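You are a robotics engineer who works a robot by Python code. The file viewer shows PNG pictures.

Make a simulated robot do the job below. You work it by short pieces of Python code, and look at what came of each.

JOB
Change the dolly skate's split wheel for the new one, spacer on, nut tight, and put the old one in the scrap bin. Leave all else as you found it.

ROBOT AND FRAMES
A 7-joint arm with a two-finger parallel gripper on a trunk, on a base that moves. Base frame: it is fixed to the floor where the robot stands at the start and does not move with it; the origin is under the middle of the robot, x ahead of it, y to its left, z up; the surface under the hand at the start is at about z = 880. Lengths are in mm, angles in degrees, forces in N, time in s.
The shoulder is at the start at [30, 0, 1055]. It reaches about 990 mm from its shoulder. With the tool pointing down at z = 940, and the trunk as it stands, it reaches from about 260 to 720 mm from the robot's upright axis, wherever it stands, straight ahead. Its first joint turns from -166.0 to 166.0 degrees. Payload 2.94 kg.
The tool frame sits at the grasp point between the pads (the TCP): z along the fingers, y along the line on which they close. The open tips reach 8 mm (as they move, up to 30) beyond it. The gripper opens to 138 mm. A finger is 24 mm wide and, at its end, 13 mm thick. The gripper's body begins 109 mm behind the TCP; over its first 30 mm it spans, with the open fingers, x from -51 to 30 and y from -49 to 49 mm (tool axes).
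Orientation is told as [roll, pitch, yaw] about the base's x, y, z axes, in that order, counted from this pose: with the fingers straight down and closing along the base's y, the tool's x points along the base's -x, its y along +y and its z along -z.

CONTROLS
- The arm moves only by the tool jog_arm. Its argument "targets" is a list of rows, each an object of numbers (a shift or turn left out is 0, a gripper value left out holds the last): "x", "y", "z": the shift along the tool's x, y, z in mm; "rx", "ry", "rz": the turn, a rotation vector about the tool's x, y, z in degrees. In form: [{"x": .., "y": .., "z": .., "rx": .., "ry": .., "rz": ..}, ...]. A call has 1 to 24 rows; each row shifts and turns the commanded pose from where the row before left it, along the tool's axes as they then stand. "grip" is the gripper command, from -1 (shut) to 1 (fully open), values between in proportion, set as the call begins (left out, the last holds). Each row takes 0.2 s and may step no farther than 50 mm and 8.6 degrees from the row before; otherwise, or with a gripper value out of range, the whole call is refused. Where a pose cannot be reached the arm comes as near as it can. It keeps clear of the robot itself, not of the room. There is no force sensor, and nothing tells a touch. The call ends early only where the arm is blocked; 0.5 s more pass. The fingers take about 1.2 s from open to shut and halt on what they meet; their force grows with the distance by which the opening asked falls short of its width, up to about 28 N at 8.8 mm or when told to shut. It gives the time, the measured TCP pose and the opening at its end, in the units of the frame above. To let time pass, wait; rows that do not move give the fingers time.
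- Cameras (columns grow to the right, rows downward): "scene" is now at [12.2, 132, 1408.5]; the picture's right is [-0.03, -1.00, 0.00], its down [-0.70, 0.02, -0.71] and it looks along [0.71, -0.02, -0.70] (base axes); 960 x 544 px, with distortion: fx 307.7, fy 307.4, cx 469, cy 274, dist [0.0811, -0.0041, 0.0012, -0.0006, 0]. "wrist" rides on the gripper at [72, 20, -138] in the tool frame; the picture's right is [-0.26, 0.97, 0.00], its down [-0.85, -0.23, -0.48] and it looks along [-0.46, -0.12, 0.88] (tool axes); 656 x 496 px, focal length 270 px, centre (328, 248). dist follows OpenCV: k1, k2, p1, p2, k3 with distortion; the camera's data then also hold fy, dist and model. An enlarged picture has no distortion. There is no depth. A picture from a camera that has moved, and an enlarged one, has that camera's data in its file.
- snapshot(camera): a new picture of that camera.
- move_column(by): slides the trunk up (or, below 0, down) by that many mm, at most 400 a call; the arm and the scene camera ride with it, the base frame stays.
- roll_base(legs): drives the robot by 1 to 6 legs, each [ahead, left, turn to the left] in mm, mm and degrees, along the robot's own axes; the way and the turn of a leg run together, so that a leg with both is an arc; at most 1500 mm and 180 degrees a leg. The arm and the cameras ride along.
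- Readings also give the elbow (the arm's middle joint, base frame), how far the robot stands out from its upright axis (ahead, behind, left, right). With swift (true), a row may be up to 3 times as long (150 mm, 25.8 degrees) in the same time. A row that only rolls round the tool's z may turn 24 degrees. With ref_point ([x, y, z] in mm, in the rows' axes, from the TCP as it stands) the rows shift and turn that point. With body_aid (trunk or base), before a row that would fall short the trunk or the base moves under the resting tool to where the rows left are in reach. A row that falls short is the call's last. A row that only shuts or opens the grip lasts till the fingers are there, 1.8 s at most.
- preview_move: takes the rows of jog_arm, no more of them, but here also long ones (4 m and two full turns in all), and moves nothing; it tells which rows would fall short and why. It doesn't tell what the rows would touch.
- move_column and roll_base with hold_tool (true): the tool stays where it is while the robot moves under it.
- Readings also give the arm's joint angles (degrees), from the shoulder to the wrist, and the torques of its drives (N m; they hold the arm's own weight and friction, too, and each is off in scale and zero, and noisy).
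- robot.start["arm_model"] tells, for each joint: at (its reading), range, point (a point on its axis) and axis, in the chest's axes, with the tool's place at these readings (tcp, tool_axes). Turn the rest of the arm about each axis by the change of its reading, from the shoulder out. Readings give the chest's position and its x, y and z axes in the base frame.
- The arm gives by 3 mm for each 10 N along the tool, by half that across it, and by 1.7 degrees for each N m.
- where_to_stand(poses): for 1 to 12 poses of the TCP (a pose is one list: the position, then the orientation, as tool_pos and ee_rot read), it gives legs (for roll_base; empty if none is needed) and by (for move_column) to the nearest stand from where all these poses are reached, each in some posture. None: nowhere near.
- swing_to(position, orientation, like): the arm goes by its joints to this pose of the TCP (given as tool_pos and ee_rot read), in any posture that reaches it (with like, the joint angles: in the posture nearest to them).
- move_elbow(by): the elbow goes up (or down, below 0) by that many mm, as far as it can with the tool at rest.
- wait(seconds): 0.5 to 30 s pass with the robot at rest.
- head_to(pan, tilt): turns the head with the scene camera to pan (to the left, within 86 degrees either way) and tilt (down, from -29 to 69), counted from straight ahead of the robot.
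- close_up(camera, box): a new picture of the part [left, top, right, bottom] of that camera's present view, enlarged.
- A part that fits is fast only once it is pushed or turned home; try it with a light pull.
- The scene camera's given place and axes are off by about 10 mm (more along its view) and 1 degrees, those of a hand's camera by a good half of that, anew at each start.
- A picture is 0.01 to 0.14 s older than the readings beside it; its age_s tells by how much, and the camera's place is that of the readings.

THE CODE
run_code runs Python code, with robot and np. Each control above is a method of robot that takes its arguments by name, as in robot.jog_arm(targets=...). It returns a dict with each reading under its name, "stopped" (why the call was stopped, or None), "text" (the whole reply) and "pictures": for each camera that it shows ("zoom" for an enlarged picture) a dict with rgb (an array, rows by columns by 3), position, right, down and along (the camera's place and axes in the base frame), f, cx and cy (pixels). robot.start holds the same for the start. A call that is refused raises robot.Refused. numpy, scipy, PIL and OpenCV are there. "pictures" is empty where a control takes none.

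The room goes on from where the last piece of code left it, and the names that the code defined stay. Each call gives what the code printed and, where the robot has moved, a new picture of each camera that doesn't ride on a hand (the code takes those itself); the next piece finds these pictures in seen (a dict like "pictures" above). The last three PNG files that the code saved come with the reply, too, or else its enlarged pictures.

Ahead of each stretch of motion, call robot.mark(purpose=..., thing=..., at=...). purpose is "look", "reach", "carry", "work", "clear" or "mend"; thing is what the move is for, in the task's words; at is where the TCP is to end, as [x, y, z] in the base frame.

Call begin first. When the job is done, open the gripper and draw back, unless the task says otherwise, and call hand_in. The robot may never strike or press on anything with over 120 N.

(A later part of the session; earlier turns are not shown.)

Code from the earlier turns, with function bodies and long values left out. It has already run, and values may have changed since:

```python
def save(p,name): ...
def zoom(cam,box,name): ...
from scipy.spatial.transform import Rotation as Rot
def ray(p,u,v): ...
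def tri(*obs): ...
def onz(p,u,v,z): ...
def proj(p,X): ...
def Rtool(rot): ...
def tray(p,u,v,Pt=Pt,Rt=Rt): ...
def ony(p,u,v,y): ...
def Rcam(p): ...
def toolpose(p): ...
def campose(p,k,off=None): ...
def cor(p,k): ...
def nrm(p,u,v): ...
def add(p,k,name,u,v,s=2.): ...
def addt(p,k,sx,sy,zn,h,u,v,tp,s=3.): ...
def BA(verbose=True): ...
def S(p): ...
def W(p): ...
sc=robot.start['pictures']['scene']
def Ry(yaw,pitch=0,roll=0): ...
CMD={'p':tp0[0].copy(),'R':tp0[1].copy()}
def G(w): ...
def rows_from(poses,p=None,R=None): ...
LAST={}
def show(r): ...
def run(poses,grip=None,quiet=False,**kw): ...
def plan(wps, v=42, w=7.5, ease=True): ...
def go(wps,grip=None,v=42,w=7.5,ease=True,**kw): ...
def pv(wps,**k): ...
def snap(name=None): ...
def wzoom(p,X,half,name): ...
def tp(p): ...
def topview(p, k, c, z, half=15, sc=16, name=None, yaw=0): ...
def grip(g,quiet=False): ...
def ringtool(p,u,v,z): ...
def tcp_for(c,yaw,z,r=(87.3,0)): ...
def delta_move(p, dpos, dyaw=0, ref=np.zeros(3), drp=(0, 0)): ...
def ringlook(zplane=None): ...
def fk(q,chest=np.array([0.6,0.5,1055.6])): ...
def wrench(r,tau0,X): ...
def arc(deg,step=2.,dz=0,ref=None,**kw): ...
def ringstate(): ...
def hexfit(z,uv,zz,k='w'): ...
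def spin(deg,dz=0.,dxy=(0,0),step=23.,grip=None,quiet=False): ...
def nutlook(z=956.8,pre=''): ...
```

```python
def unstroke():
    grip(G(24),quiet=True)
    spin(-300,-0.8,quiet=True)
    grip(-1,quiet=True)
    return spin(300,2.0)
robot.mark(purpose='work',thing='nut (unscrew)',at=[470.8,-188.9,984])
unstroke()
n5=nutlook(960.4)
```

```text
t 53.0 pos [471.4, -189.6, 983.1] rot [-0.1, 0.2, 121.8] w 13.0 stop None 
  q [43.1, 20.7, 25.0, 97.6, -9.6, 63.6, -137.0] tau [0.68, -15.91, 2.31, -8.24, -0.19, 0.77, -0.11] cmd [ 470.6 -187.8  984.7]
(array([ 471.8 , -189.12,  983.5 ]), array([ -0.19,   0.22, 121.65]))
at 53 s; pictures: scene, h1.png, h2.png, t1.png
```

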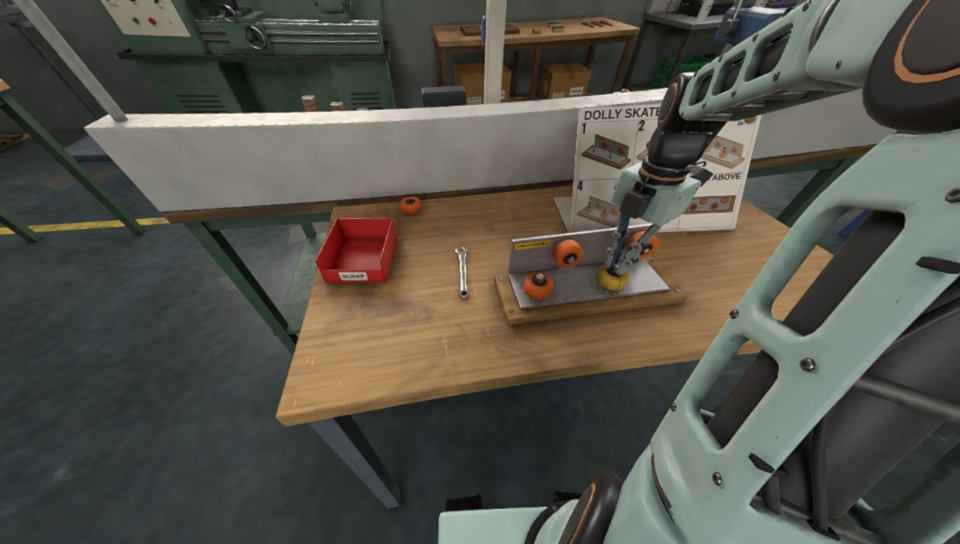

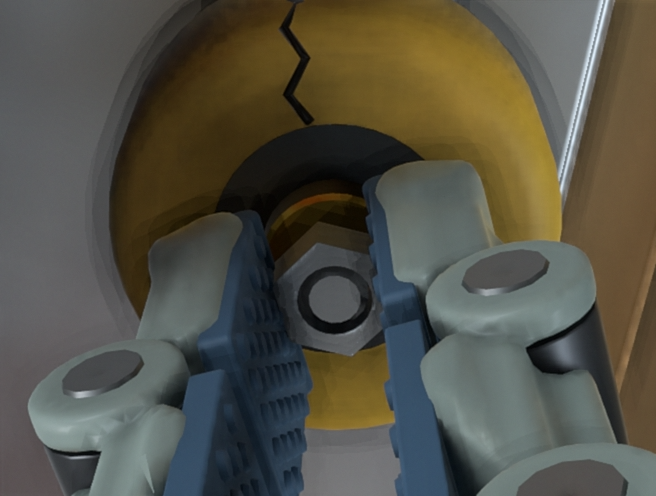

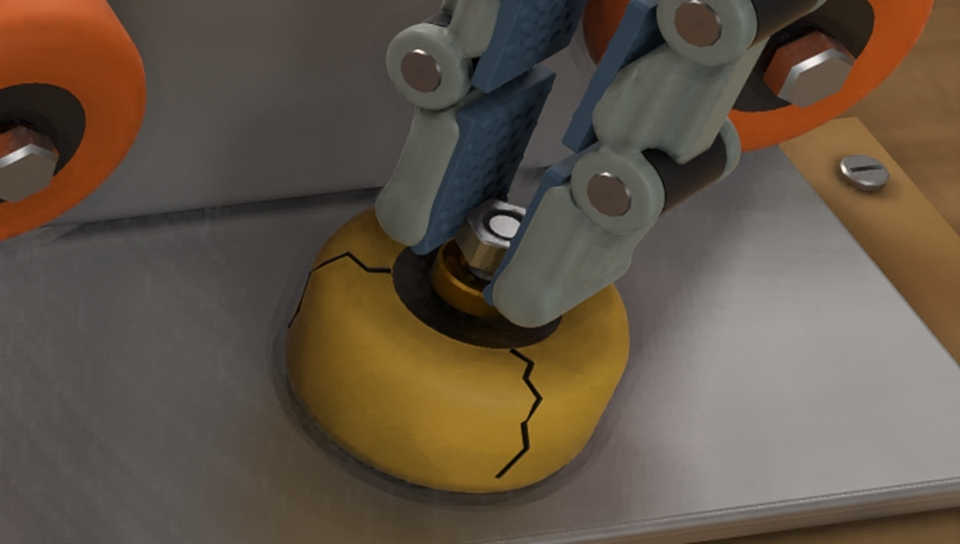

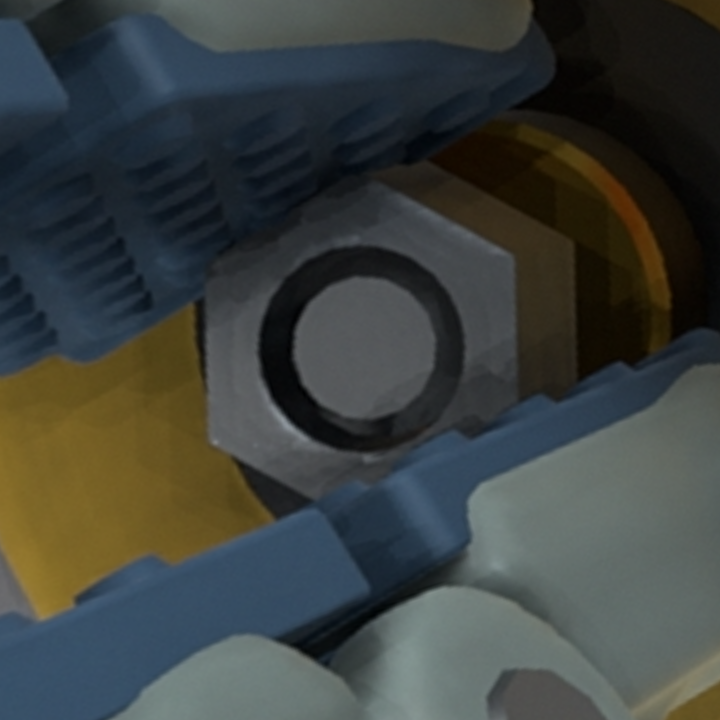

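```python
robot.mark(purpose='work',thing='nut (unscrew)',at=[470.8,-188.9,985])
unstroke()
n6=nutlook(961.3)
```

```text
t 61.1 pos [471.2, -188.9, 985.2] rot [-0.2, -0.1, 121.9] w 13.1 stop None 
  q [43.0, 20.8, 24.7, 97.3, -9.3, 63.9, -137.5] tau [1.57, -16.57, 1.41, -8.37, -0.76, 0.44, -0.12] cmd [ 470.6 -187.8  985.9]
(array([ 471.58, -188.47,  985.1 ]), array([ -0.08,  -0.06, 121.85]))
at 61 s; pictures: scene, h1.png, h2.png, t1.png
```

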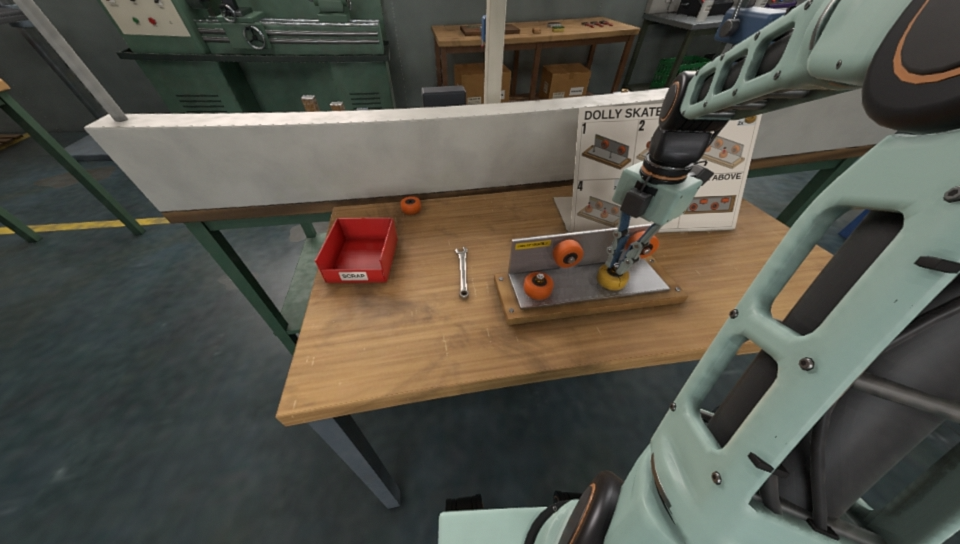

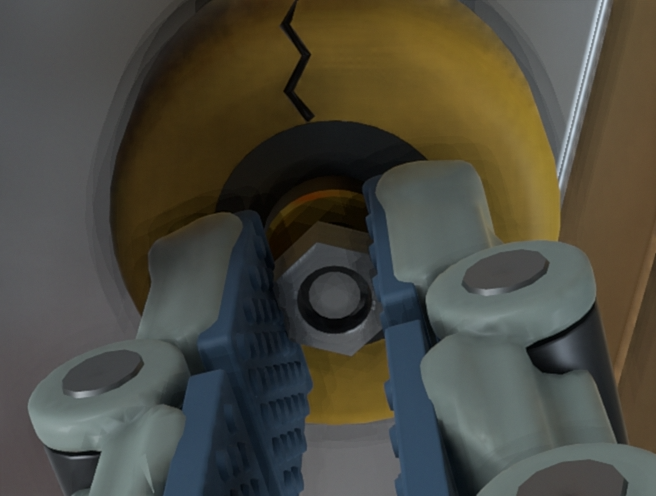

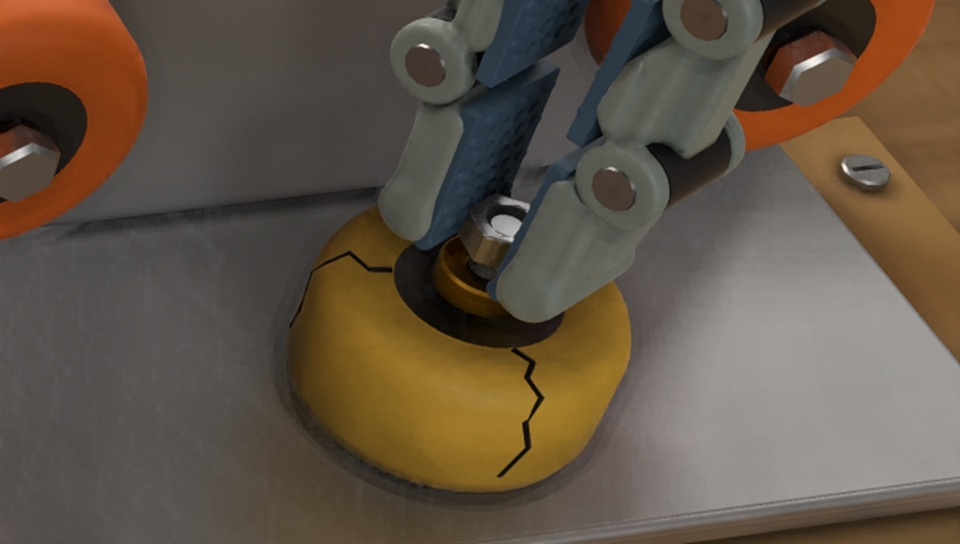

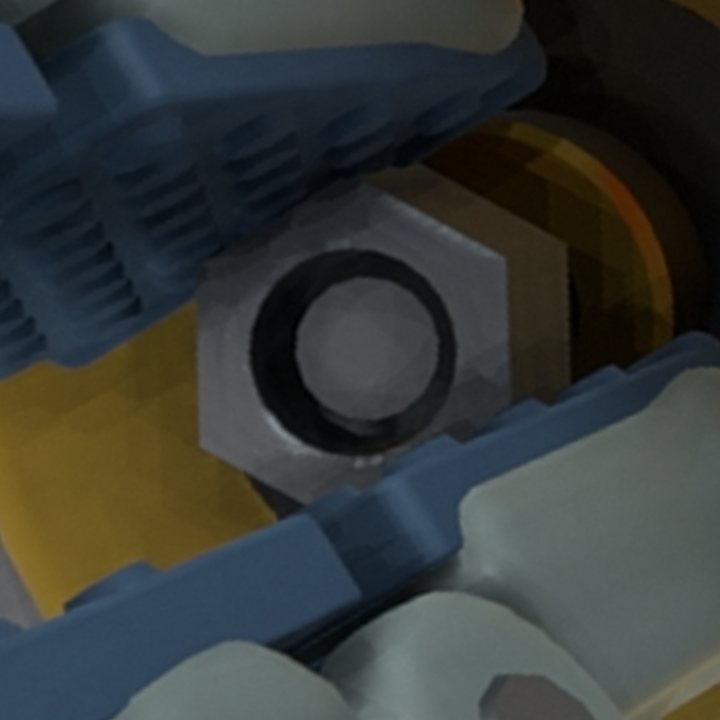

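```python
robot.mark(purpose='work',thing='nut (unscrew)',at=[470.8,-188.9,986.5])
unstroke()
n7=nutlook(962.6)
```

```text
t 69.6 pos [470.8, -188.6, 986.5] rot [-0.1, -0.1, 122.1] w 13.2 stop None 
  q [42.9, 20.8, 24.7, 96.9, -9.2, 64.4, -137.7] tau [1.45, -15.45, 1.54, -8.43, -0.61, 0.64, -0.12] cmd [ 470.6 -187.8  987.1]
(array([ 471.73, -189.14,  986.59]), array([ -0.11,  -0.2 , 121.87]))
at 70 s; pictures: scene, h1.png, h2.png, t1.png
```

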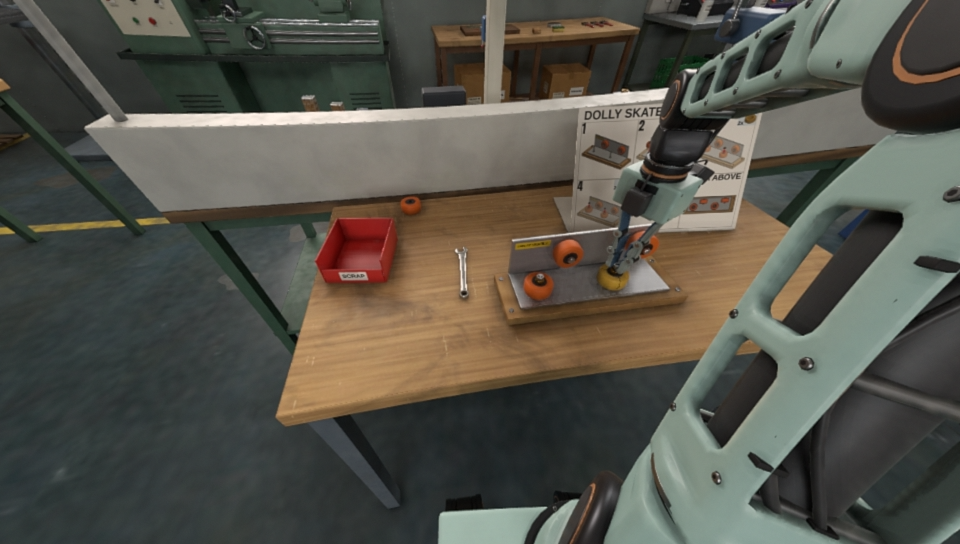

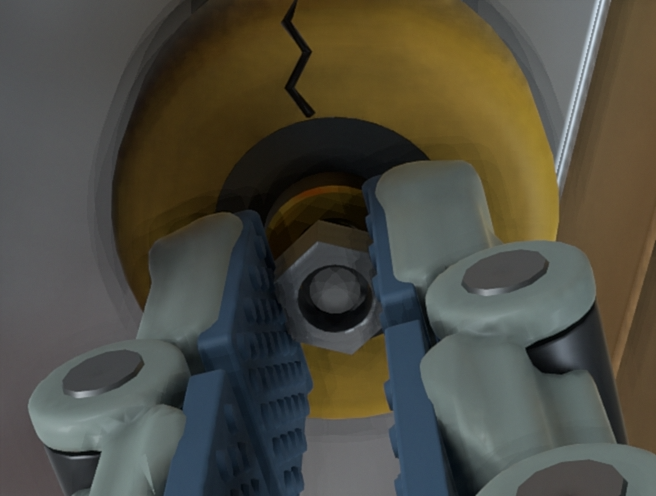

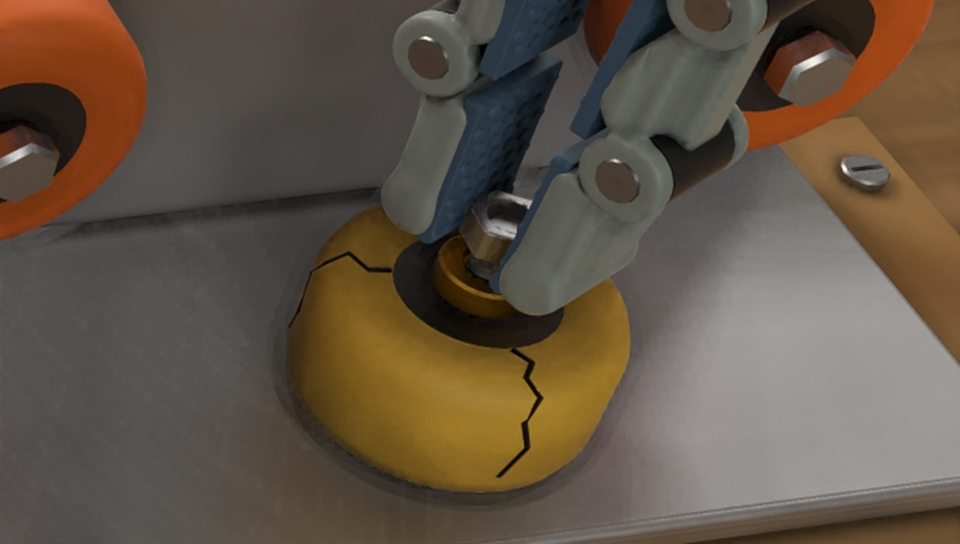

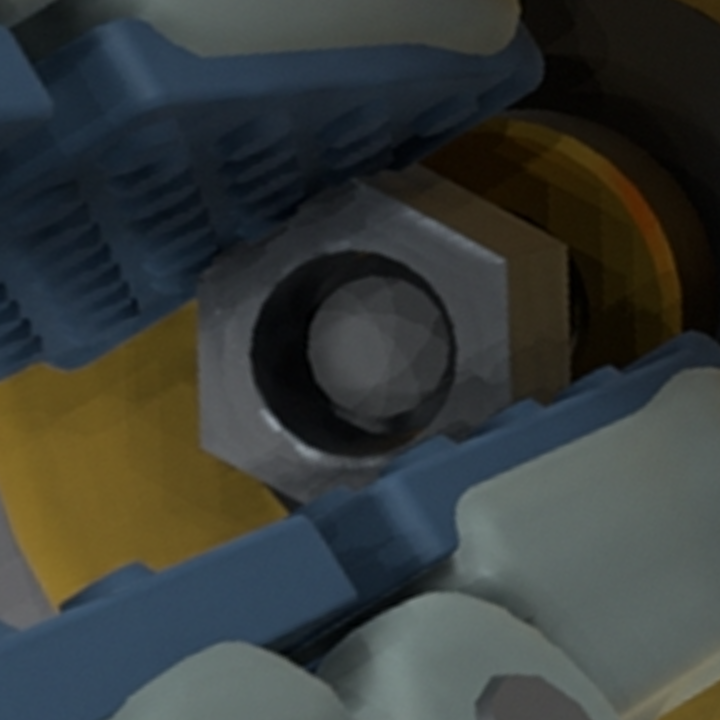

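```python
robot.mark(purpose='work',thing='nut (unscrew)',at=[470.8,-188.9,989])
grip(G(24),quiet=True)
spin(-300,-1.0,quiet=True)
grip(-1,quiet=True)
spin(300,2.2,quiet=True)
go([(CMD['p']+[0,0,1.5],CMD['e'])],ease=False)
n8=nutlook(964)
```

```text
t 78.6 pos [469.6, -190.5, 989.3] rot [-0.1, -0.1, 121.7] w 13.2 stop None 
  q [43.1, 20.4, 24.7, 97.0, -9.1, 64.6, -137.6] tau [-0.49, -14.21, 2.36, -8.4, -0.21, 0.18, -0.05] cmd [ 470.6 -187.8  989.8]
(array([ 470.31, -190.88,  990.79]), array([ -0.15,  -0.11, 121.57]))
at 79 s; pictures: scene, h1.png, h2.png, t1.png
```

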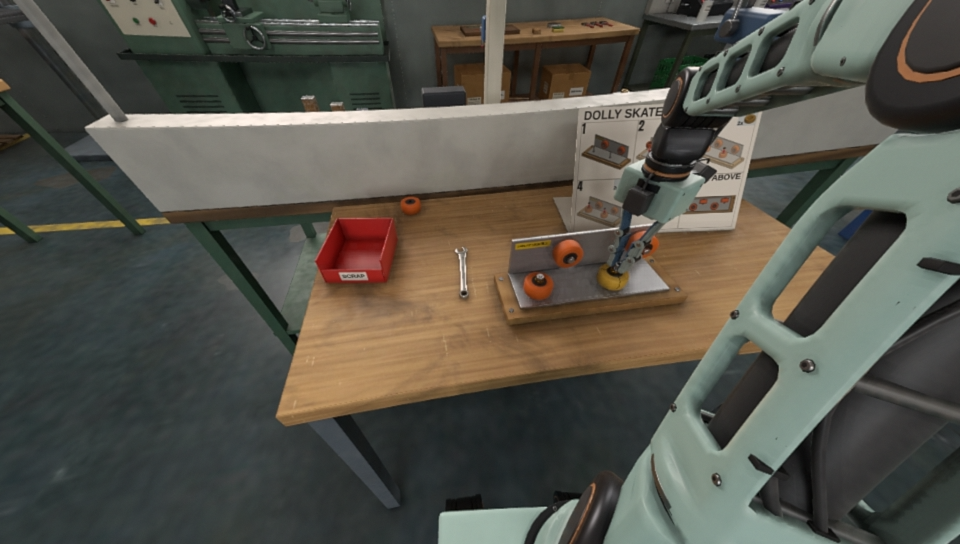

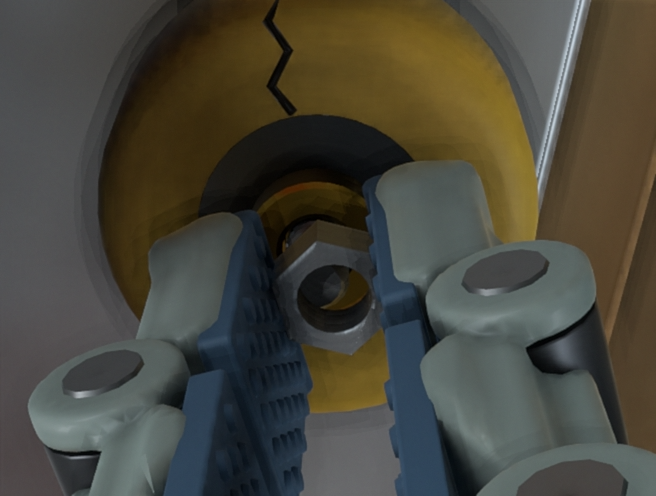

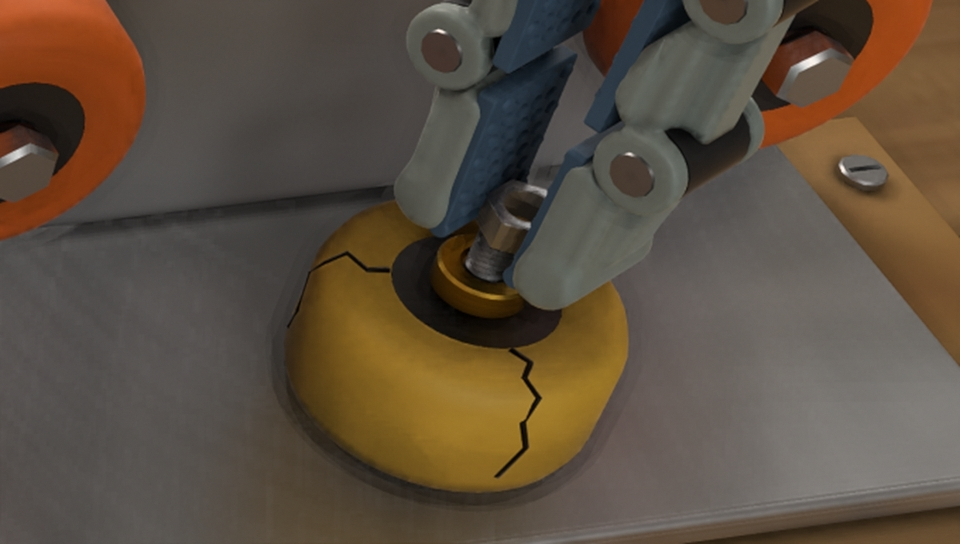

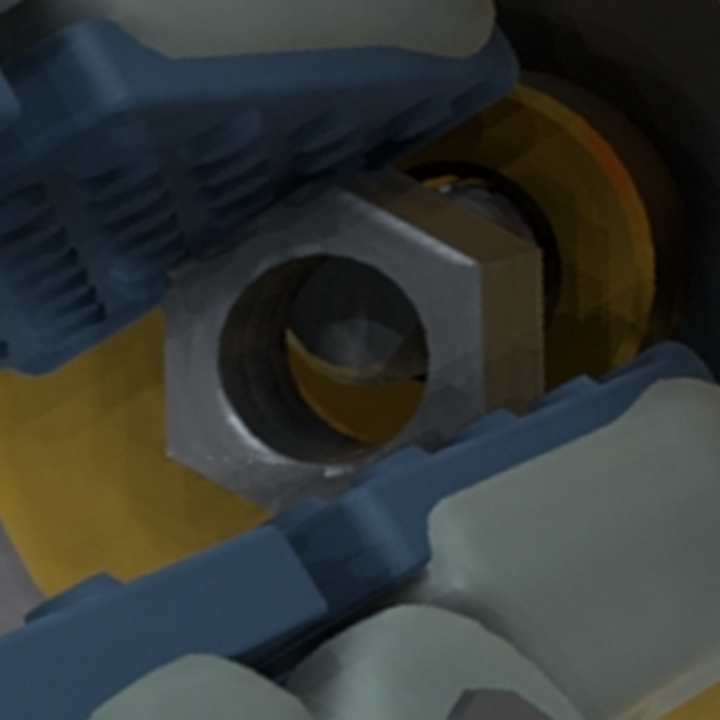

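```python
p0=CMD['p'].copy()
NUTPARK=np.array([370.,-215.,909.6])
robot.mark(purpose='carry',thing='nut',at=[370,-216,910])
go([(p0+[0,0,14],[0,0,119]),([400,-205,995],[0,0,85]),(NUTPARK+[0,0,35],[0,0,62]),(NUTPARK+[0,0,5],[0,0,61.7])],v=30,w=8)
w13=snap('w.png');print(tp(w13))
i1=zoom('wrist',[270,180,380,263],'h1.png')
u,v=proj(S(sc),NUTPARK-[0,0,25]);print(u,v)
i2=zoom('scene',[int(u-25),int(v-25),int(u+35),int(v+25)],'h2.png')
```

```text
t 81.3 pos [369.5, -216.1, 913.7] rot [0.1, 0.1, 61.9] w 13.2 stop None 
  q [43.9, 14.4, 13.0, 118.2, -4.5, 47.9, -90.1] tau [-0.1, -12.83, 1.32, -7.02, -0.18, 0.0, -0.13] cmd [ 370.  -215.   914.6]
(array([ 370.24, -217.85,  913.28]), array([ 0.01,  0.17, 61.59]))
634.3178648519383 327.84968948200265
at 81 s; pictures: scene, w.png, h1.png, h2.png
```

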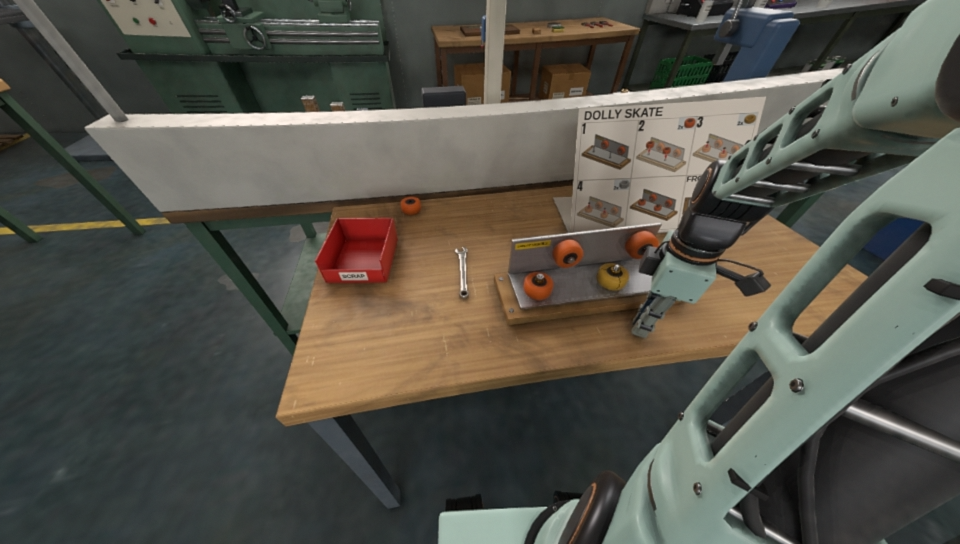

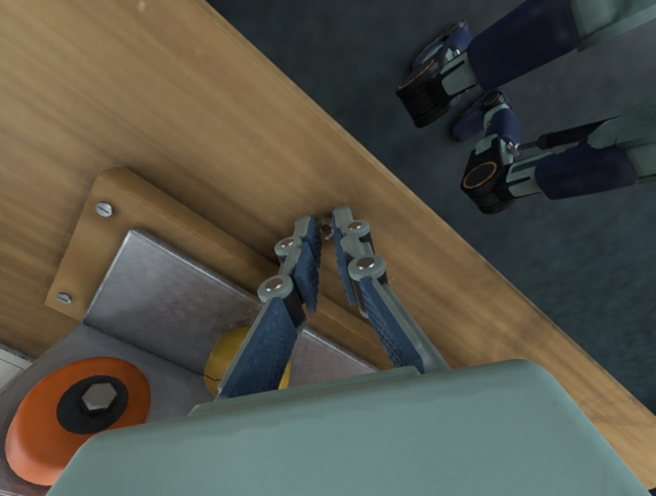

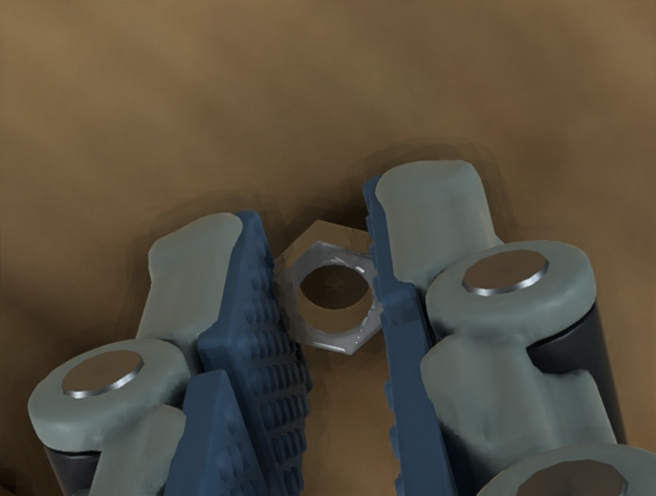

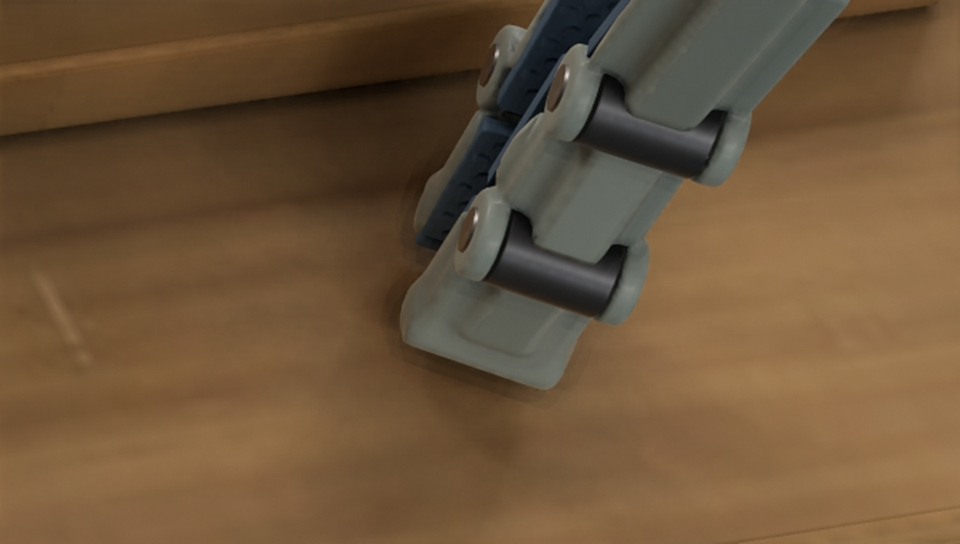

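```python
robot.mark(purpose='carry',thing='nut',at=[370,-217,910])
go([([370,-215,910.3],[0,0,61.7])],v=3)
wn=snap();print(tp(wn))
robot.mark(purpose='clear',thing='nut',at=[370,-217,950])
grip(G(30))
wn2=snap();print(tp(wn2));nz=zoom('wrist',[270,180,380,263],'a_nut.png')
robot.mark(purpose='reach',thing='spacer',at=[471,-189,992])
go([([371,-215,945],[0,0,58]),([410,-203,1002],[0,0,30]),([465,-188.5,1002],[0,0,8]),([470.8,-187.9,990],[0,0,6.8])],v=30,w=8)
n9=nutlook(949.9)
```

```text
t 82.1 pos [368.6, -216.5, 909.6] rot [0.1, 0.1, 61.9] w 13.2 stop None 
  q [43.9, 14.8, 12.9, 118.3, -4.6, 47.4, -90.1] tau [-0.23, -13.07, 1.38, -6.88, -0.16, 0.01, -0.06] cmd [ 370.  -215.   910.3]
(array([ 370.71, -216.52,  910.92]), array([ 0.02,  0.14, 61.63]))
t 82.7 pos [368.7, -216.5, 909.6] rot [0.1, 0.1, 61.9] w 30.7 stop None 
  q [43.9, 14.7, 12.9, 118.3, -4.6, 47.4, -90.1] tau [-0.05, -12.39, 1.32, -7.11, -0.14, 0.1, -0.1] cmd [ 370.  -215.   910.3]
(array([ 370.72, -216.53,  910.92]), array([ 0.01,  0.14, 61.64]))
t 85.2 pos [470.4, -190.0, 991.0] rot [-0.1, 0.2, 6.6] w 30.7 stop None 
  q [30.5, 19.2, 8.9, 96.8, -3.5, 64.3, -27.1] tau [0.22, -14.84, 1.08, -8.28, -0.04, 0.02, -0.12] cmd [ 470.8 -187.9  990. ]
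(array([ 468.51, -190.08,  990.71]), array([-0.1 ,  0.18,  6.61]))
at 85 s; pictures: scene, h1.png, h2.png, t1.png
```

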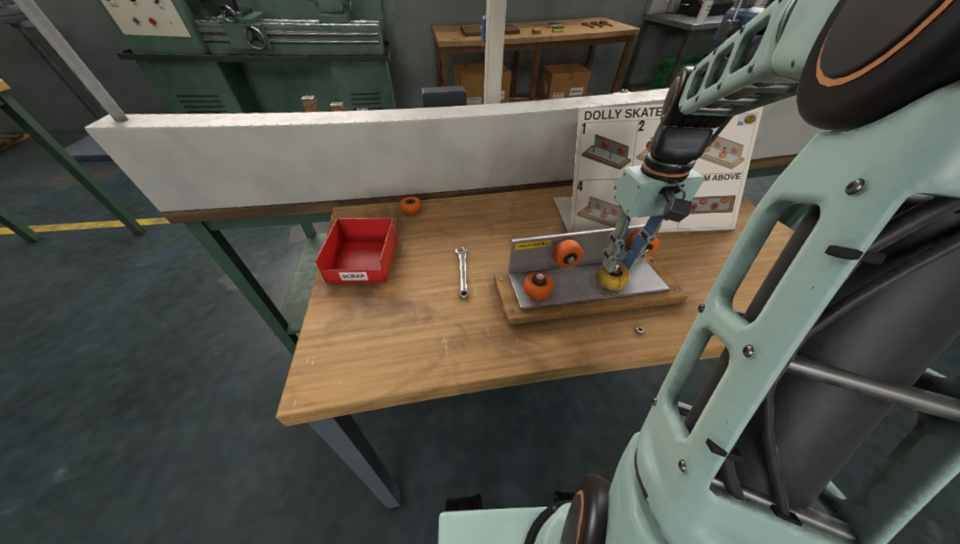

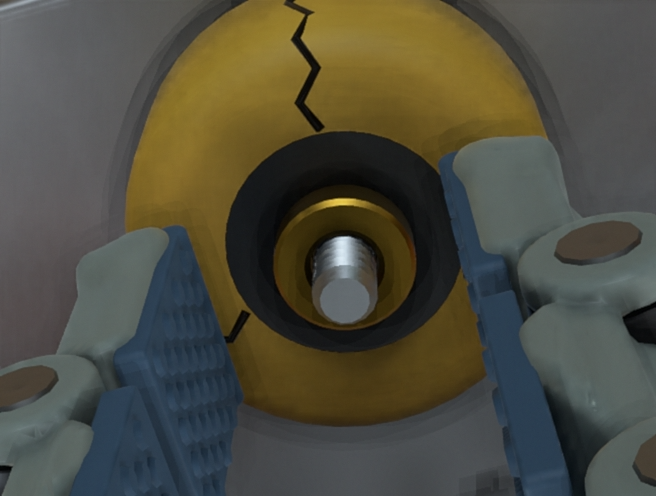

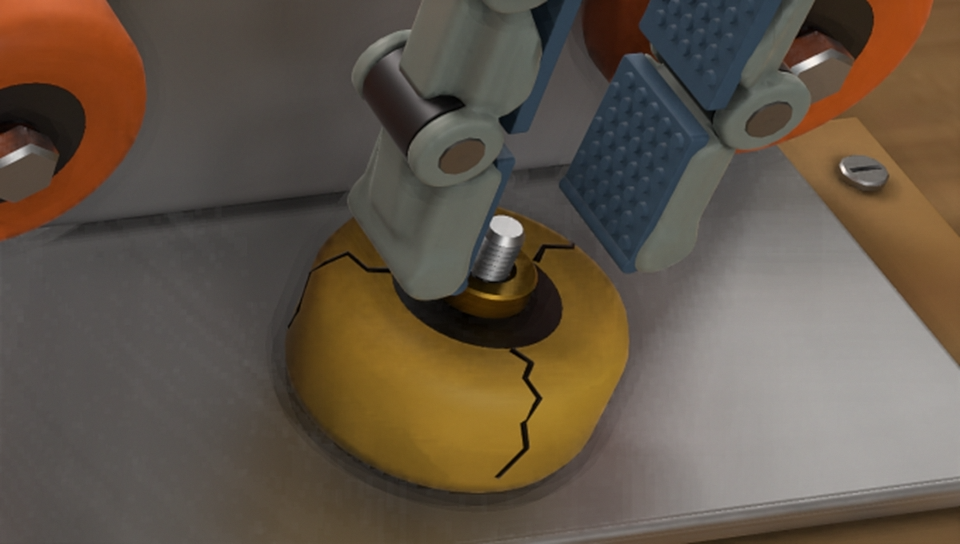

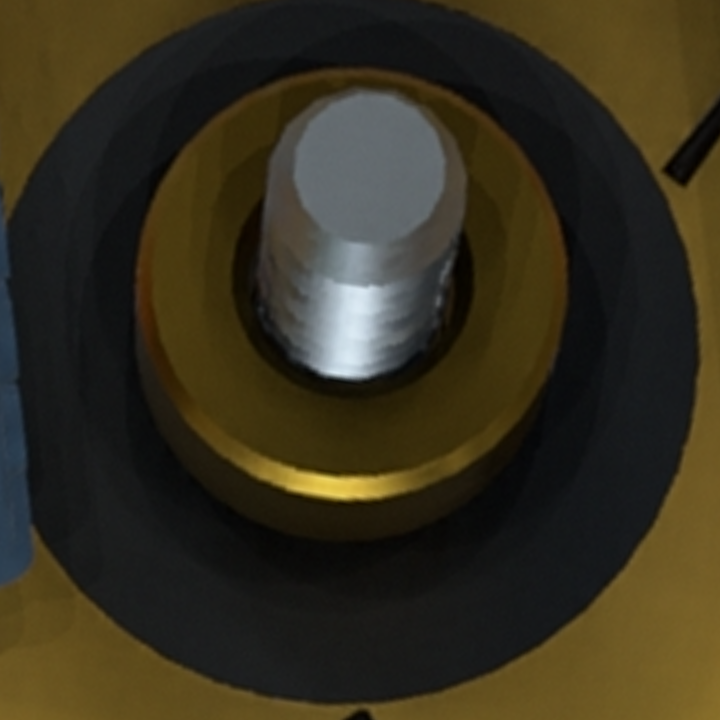

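```python
robot.mark(purpose='reach',thing='spacer',at=[471.5,-189.5,974.3])
go([([472.0,-187.9,974.0],[0,0,6.8])],v=8)
n10=nutlook(949.6,'a')
grip(-1)
n11=nutlook(949.6)
```

```text
t 86.1 pos [471.1, -189.9, 975.2] rot [-0.1, 0.1, 6.6] w 30.7 stop None 
  q [30.2, 20.2, 8.9, 98.0, -3.6, 62.1, -26.9] tau [0.23, -12.51, 1.12, -6.88, -0.09, -0.02, -0.15] cmd [ 472.  -187.9  974. ]
(array([ 470.41, -189.55,  976.51]), array([-0.24, -0.02,  6.54]))
t 87.1 pos [471.2, -189.0, 974.9] rot [0.0, 0.0, 6.6] w 17.4 stop None 
  q [30.3, 20.2, 8.9, 98.1, -3.5, 62.0, -27.0] tau [-0.11, -13.81, 1.32, -7.0, -0.12, 0.16, -0.11] cmd [ 472.  -187.9  974. ]
(array([ 470.57, -189.47,  974.75]), array([-0.11, -0.01,  6.58]))
at 87 s; pictures: scene, h1.png, h2.png, t1.png
```

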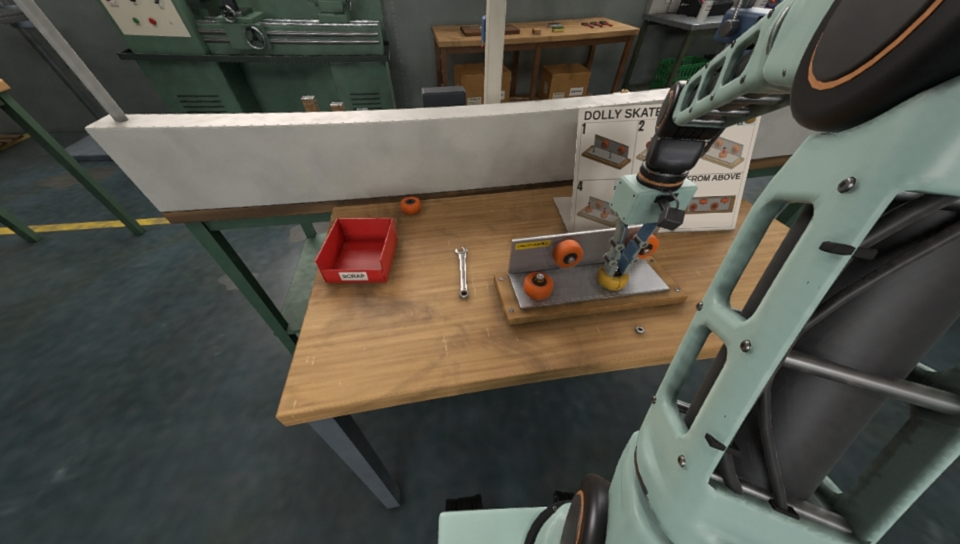

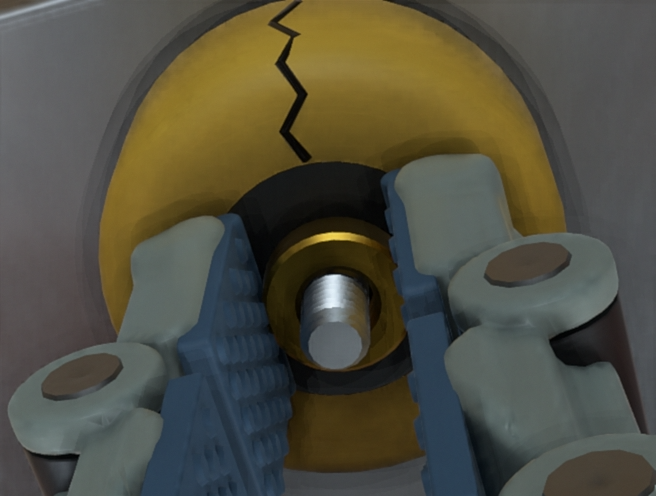

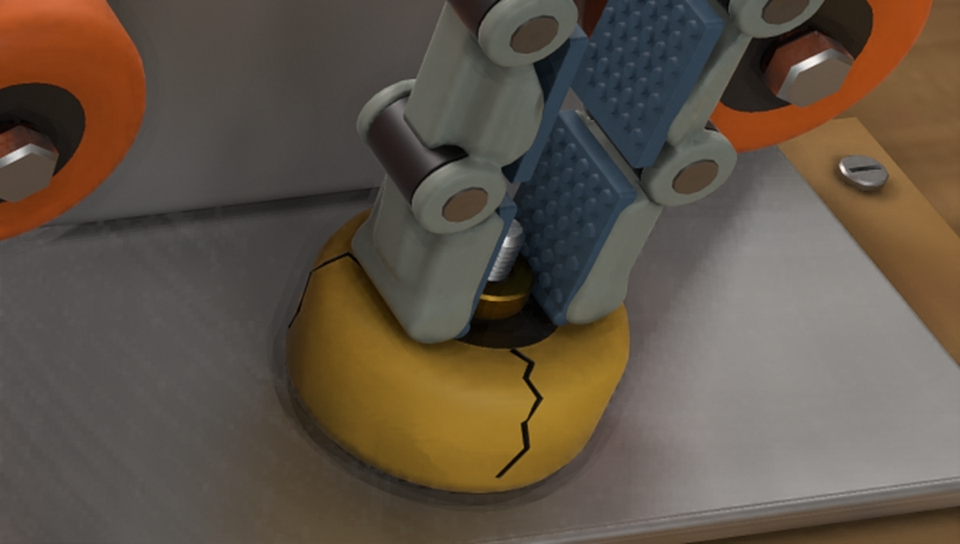

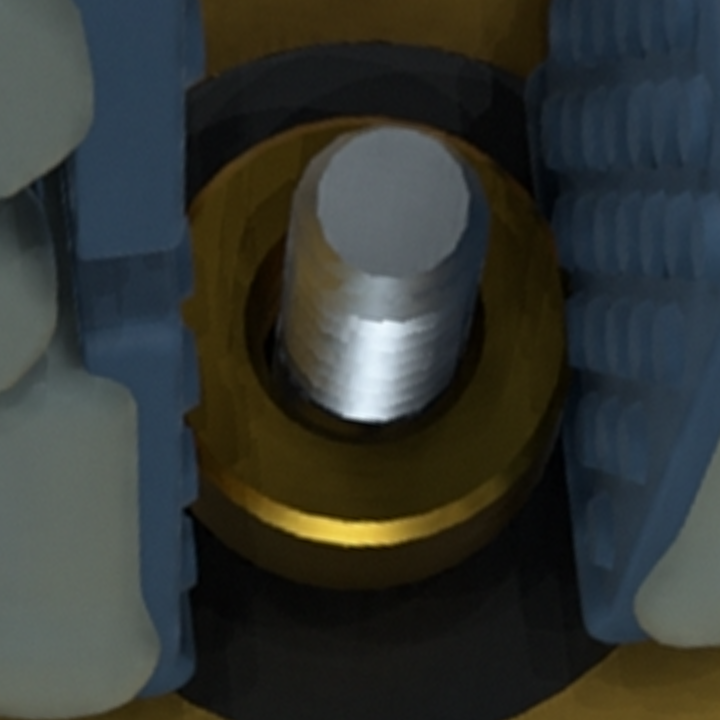

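```python
SPACER_ON=(CMD['p'].copy(),CMD['e'].copy())
p0=CMD['p'].copy()
SPPARK=np.array([368.,-145.,910.5])
robot.mark(purpose='carry',thing='spacer',at=[368,-146,911])
go([(p0+[0,0,20],[0,0,6.8])],v=10,ease=False,quiet=True)
ps=snap();js=zoom('wrist',[270,180,380,263],'a_sp.png')
go([(p0+[-8,3,30],[0,0,6.8]),([395,-155,990],[0,0,6.8]),(SPPARK+[0,0,35],[0,0,6.8]),(SPPARK+[0,0,4],[0,0,6.8])],v=30)
w14=snap();print(tp(w14))
i1=zoom('wrist',[270,180,380,263],'h1.png')
u,v=proj(S(sc),SPPARK-[0,0,25])
i2=zoom('scene',[int(u-25),int(v-25),int(u+55),int(v+25)],'h2.png')
```

```text
t 90.0 pos [368.5, -146.3, 913.8] rot [-0.1, 0.0, 6.7] w 17.4 stop None 
  q [30.9, 9.5, 8.0, 124.5, -1.9, 46.1, -28.3] tau [-0.27, -11.33, 0.93, -6.76, -0.14, 0.05, -0.09] cmd [ 368.  -145.   914.5]
(array([ 367.2 , -148.15,  915.04]), array([-0.03,  0.06,  6.63]))
at 90 s; pictures: scene, a_sp.png, h1.png, h2.png
```

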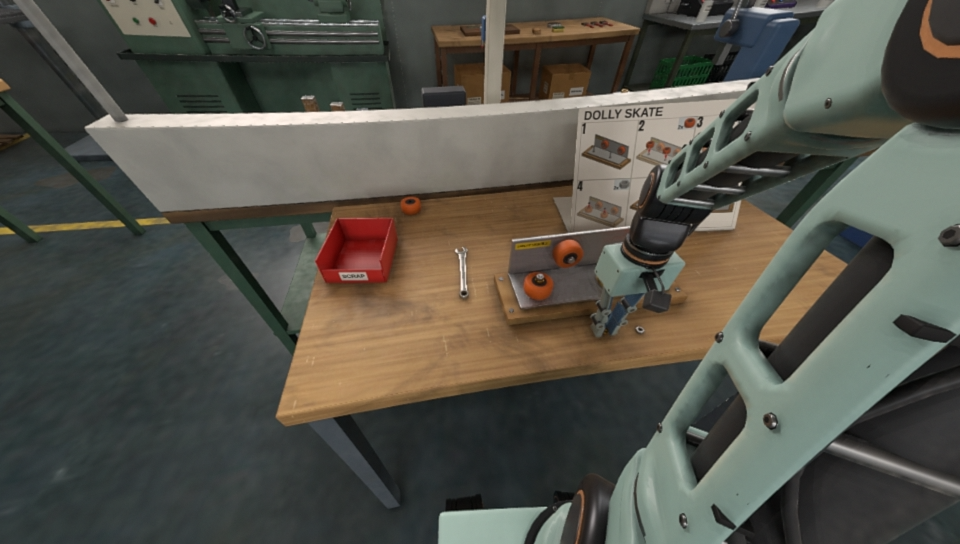

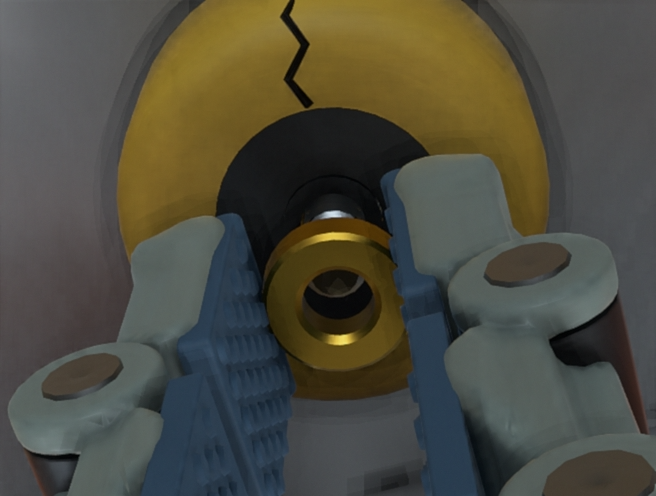

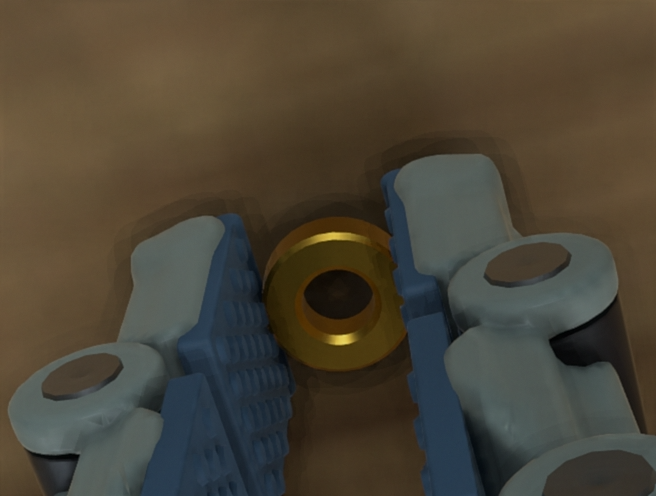

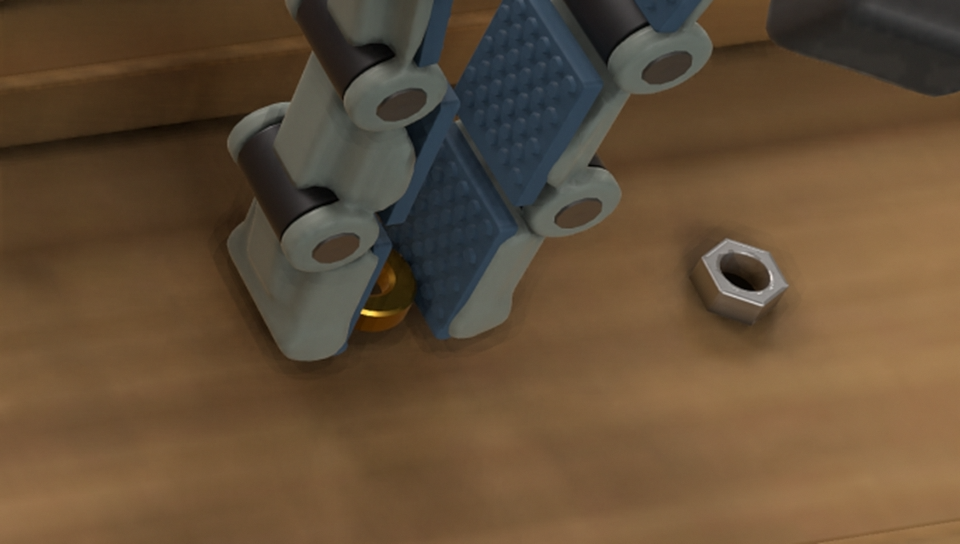

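```python
robot.mark(purpose='carry',thing='spacer',at=[368,-146,910.7])
go([(SPPARK+[0,0,-0.3],[0,0,6.8])],v=3,quiet=True)
robot.mark(purpose='clear',thing='spacer',at=[368,-146,950])
grip(G(32))
wsp=snap();print(tp(wsp));spz=zoom('wrist',[270,180,380,263],'a_sp.png')
robot.mark(purpose='reach',thing='split wheel',at=[471,-189,985])
go([(SPPARK+[0,0,30],[0,0,6.8])],v=25,ease=False,quiet=True)
go([([400,-160,992],[0,0,4]),([463,-186,998],[0,0,1.8]),([471.3,-187.9,985],[0,0,1.5])],v=30,grip=G(76))
w15=snap('w.png');print(tp(w15))
i2=zoom('scene',[565,215,685,305],'h2.png')
```

```text
t 91.5 pos [369.0, -145.7, 909.4] rot [-0.1, 0.0, 6.7] w 31.9 stop None 
  q [30.8, 9.9, 8.0, 124.8, -2.0, 45.3, -28.1] tau [-0.18, -10.77, 1.17, -6.72, -0.06, 0.17, -0.12] cmd [ 368.  -145.   910.2]
(array([ 367.15, -147.16,  911.23]), array([-0.07, -0.  ,  6.6 ]))
t 94.4 pos [469.7, -190.2, 986.4] rot [0.1, 0.0, 1.3] w 76.1 stop None 
  q [31.7, 19.5, 10.6, 97.2, -3.8, 63.6, -21.2] tau [-0.56, -14.82, 1.15, -8.48, -0.1, 0.21, -0.06] cmd [ 471.3 -187.9  985. ]
(array([ 470.33, -188.24,  986.28]), array([ 0.14, -0.02,  1.12]))
at 94 s; pictures: scene, a_sp.png, w.png, h2.png
```

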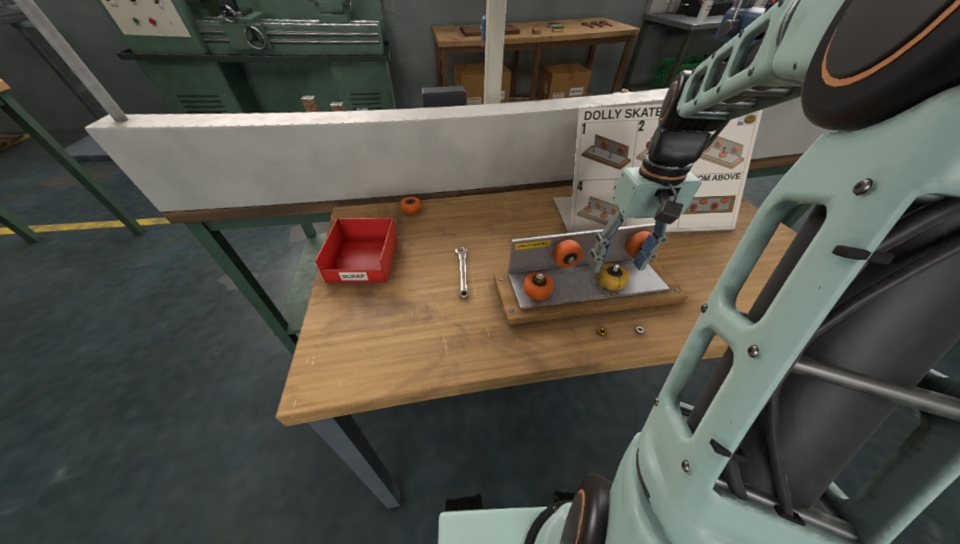

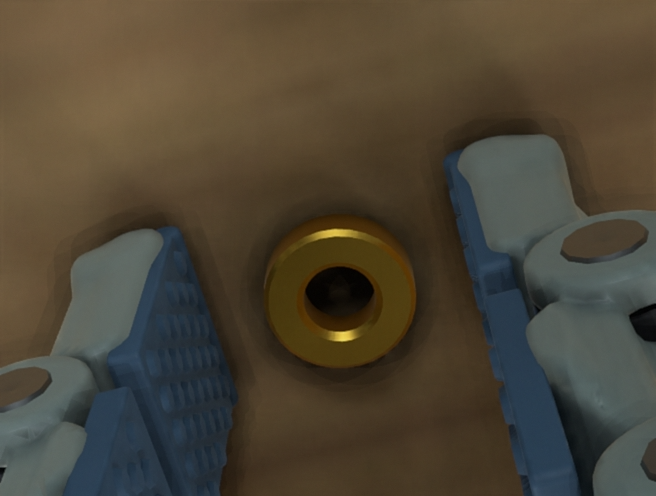

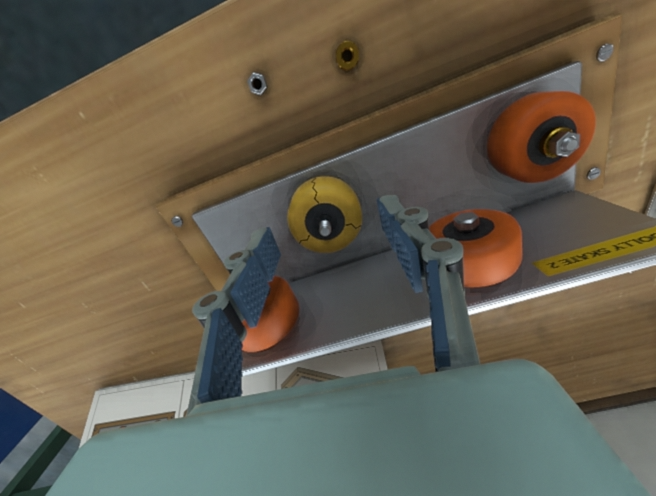

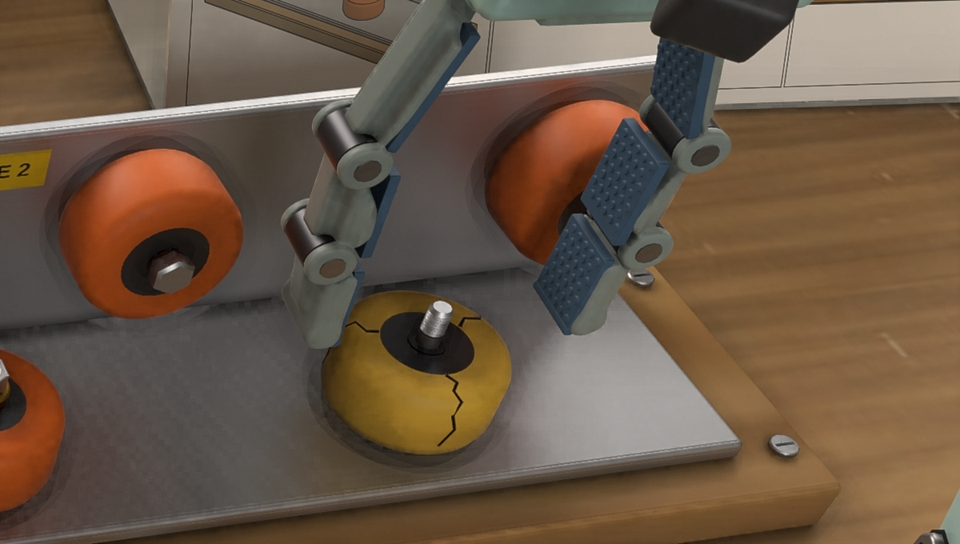

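```python
ref_old=zoom('scene',[590,245,640,295],'a_ref.png')
ref_oldw=zoom('wrist',[270,172,380,255],'a_refw.png')
robot.mark(purpose='reach',thing='split wheel',at=[471.3,-189,946.5])
go([([471.8,-188.0,946],[0,0,1.5])],v=16,quiet=True)
grip(-1)
w16=snap('w.png');print(tp(w16))
```

```text
t 96.6 pos [473.1, -189.5, 944.6] rot [0.0, 0.0, 1.2] w 57.7 stop None 
  q [31.3, 22.2, 10.1, 100.4, -4.6, 57.8, -20.7] tau [-0.21, -15.39, 1.57, -7.87, -0.07, 0.13, -0.09] cmd [ 471.8 -188.   946. ]
(array([ 470.31, -189.72,  946.83]), array([-0.09, -0.  ,  1.18]))
at 97 s; pictures: scene, a_ref.png, a_refw.png, w.png
```

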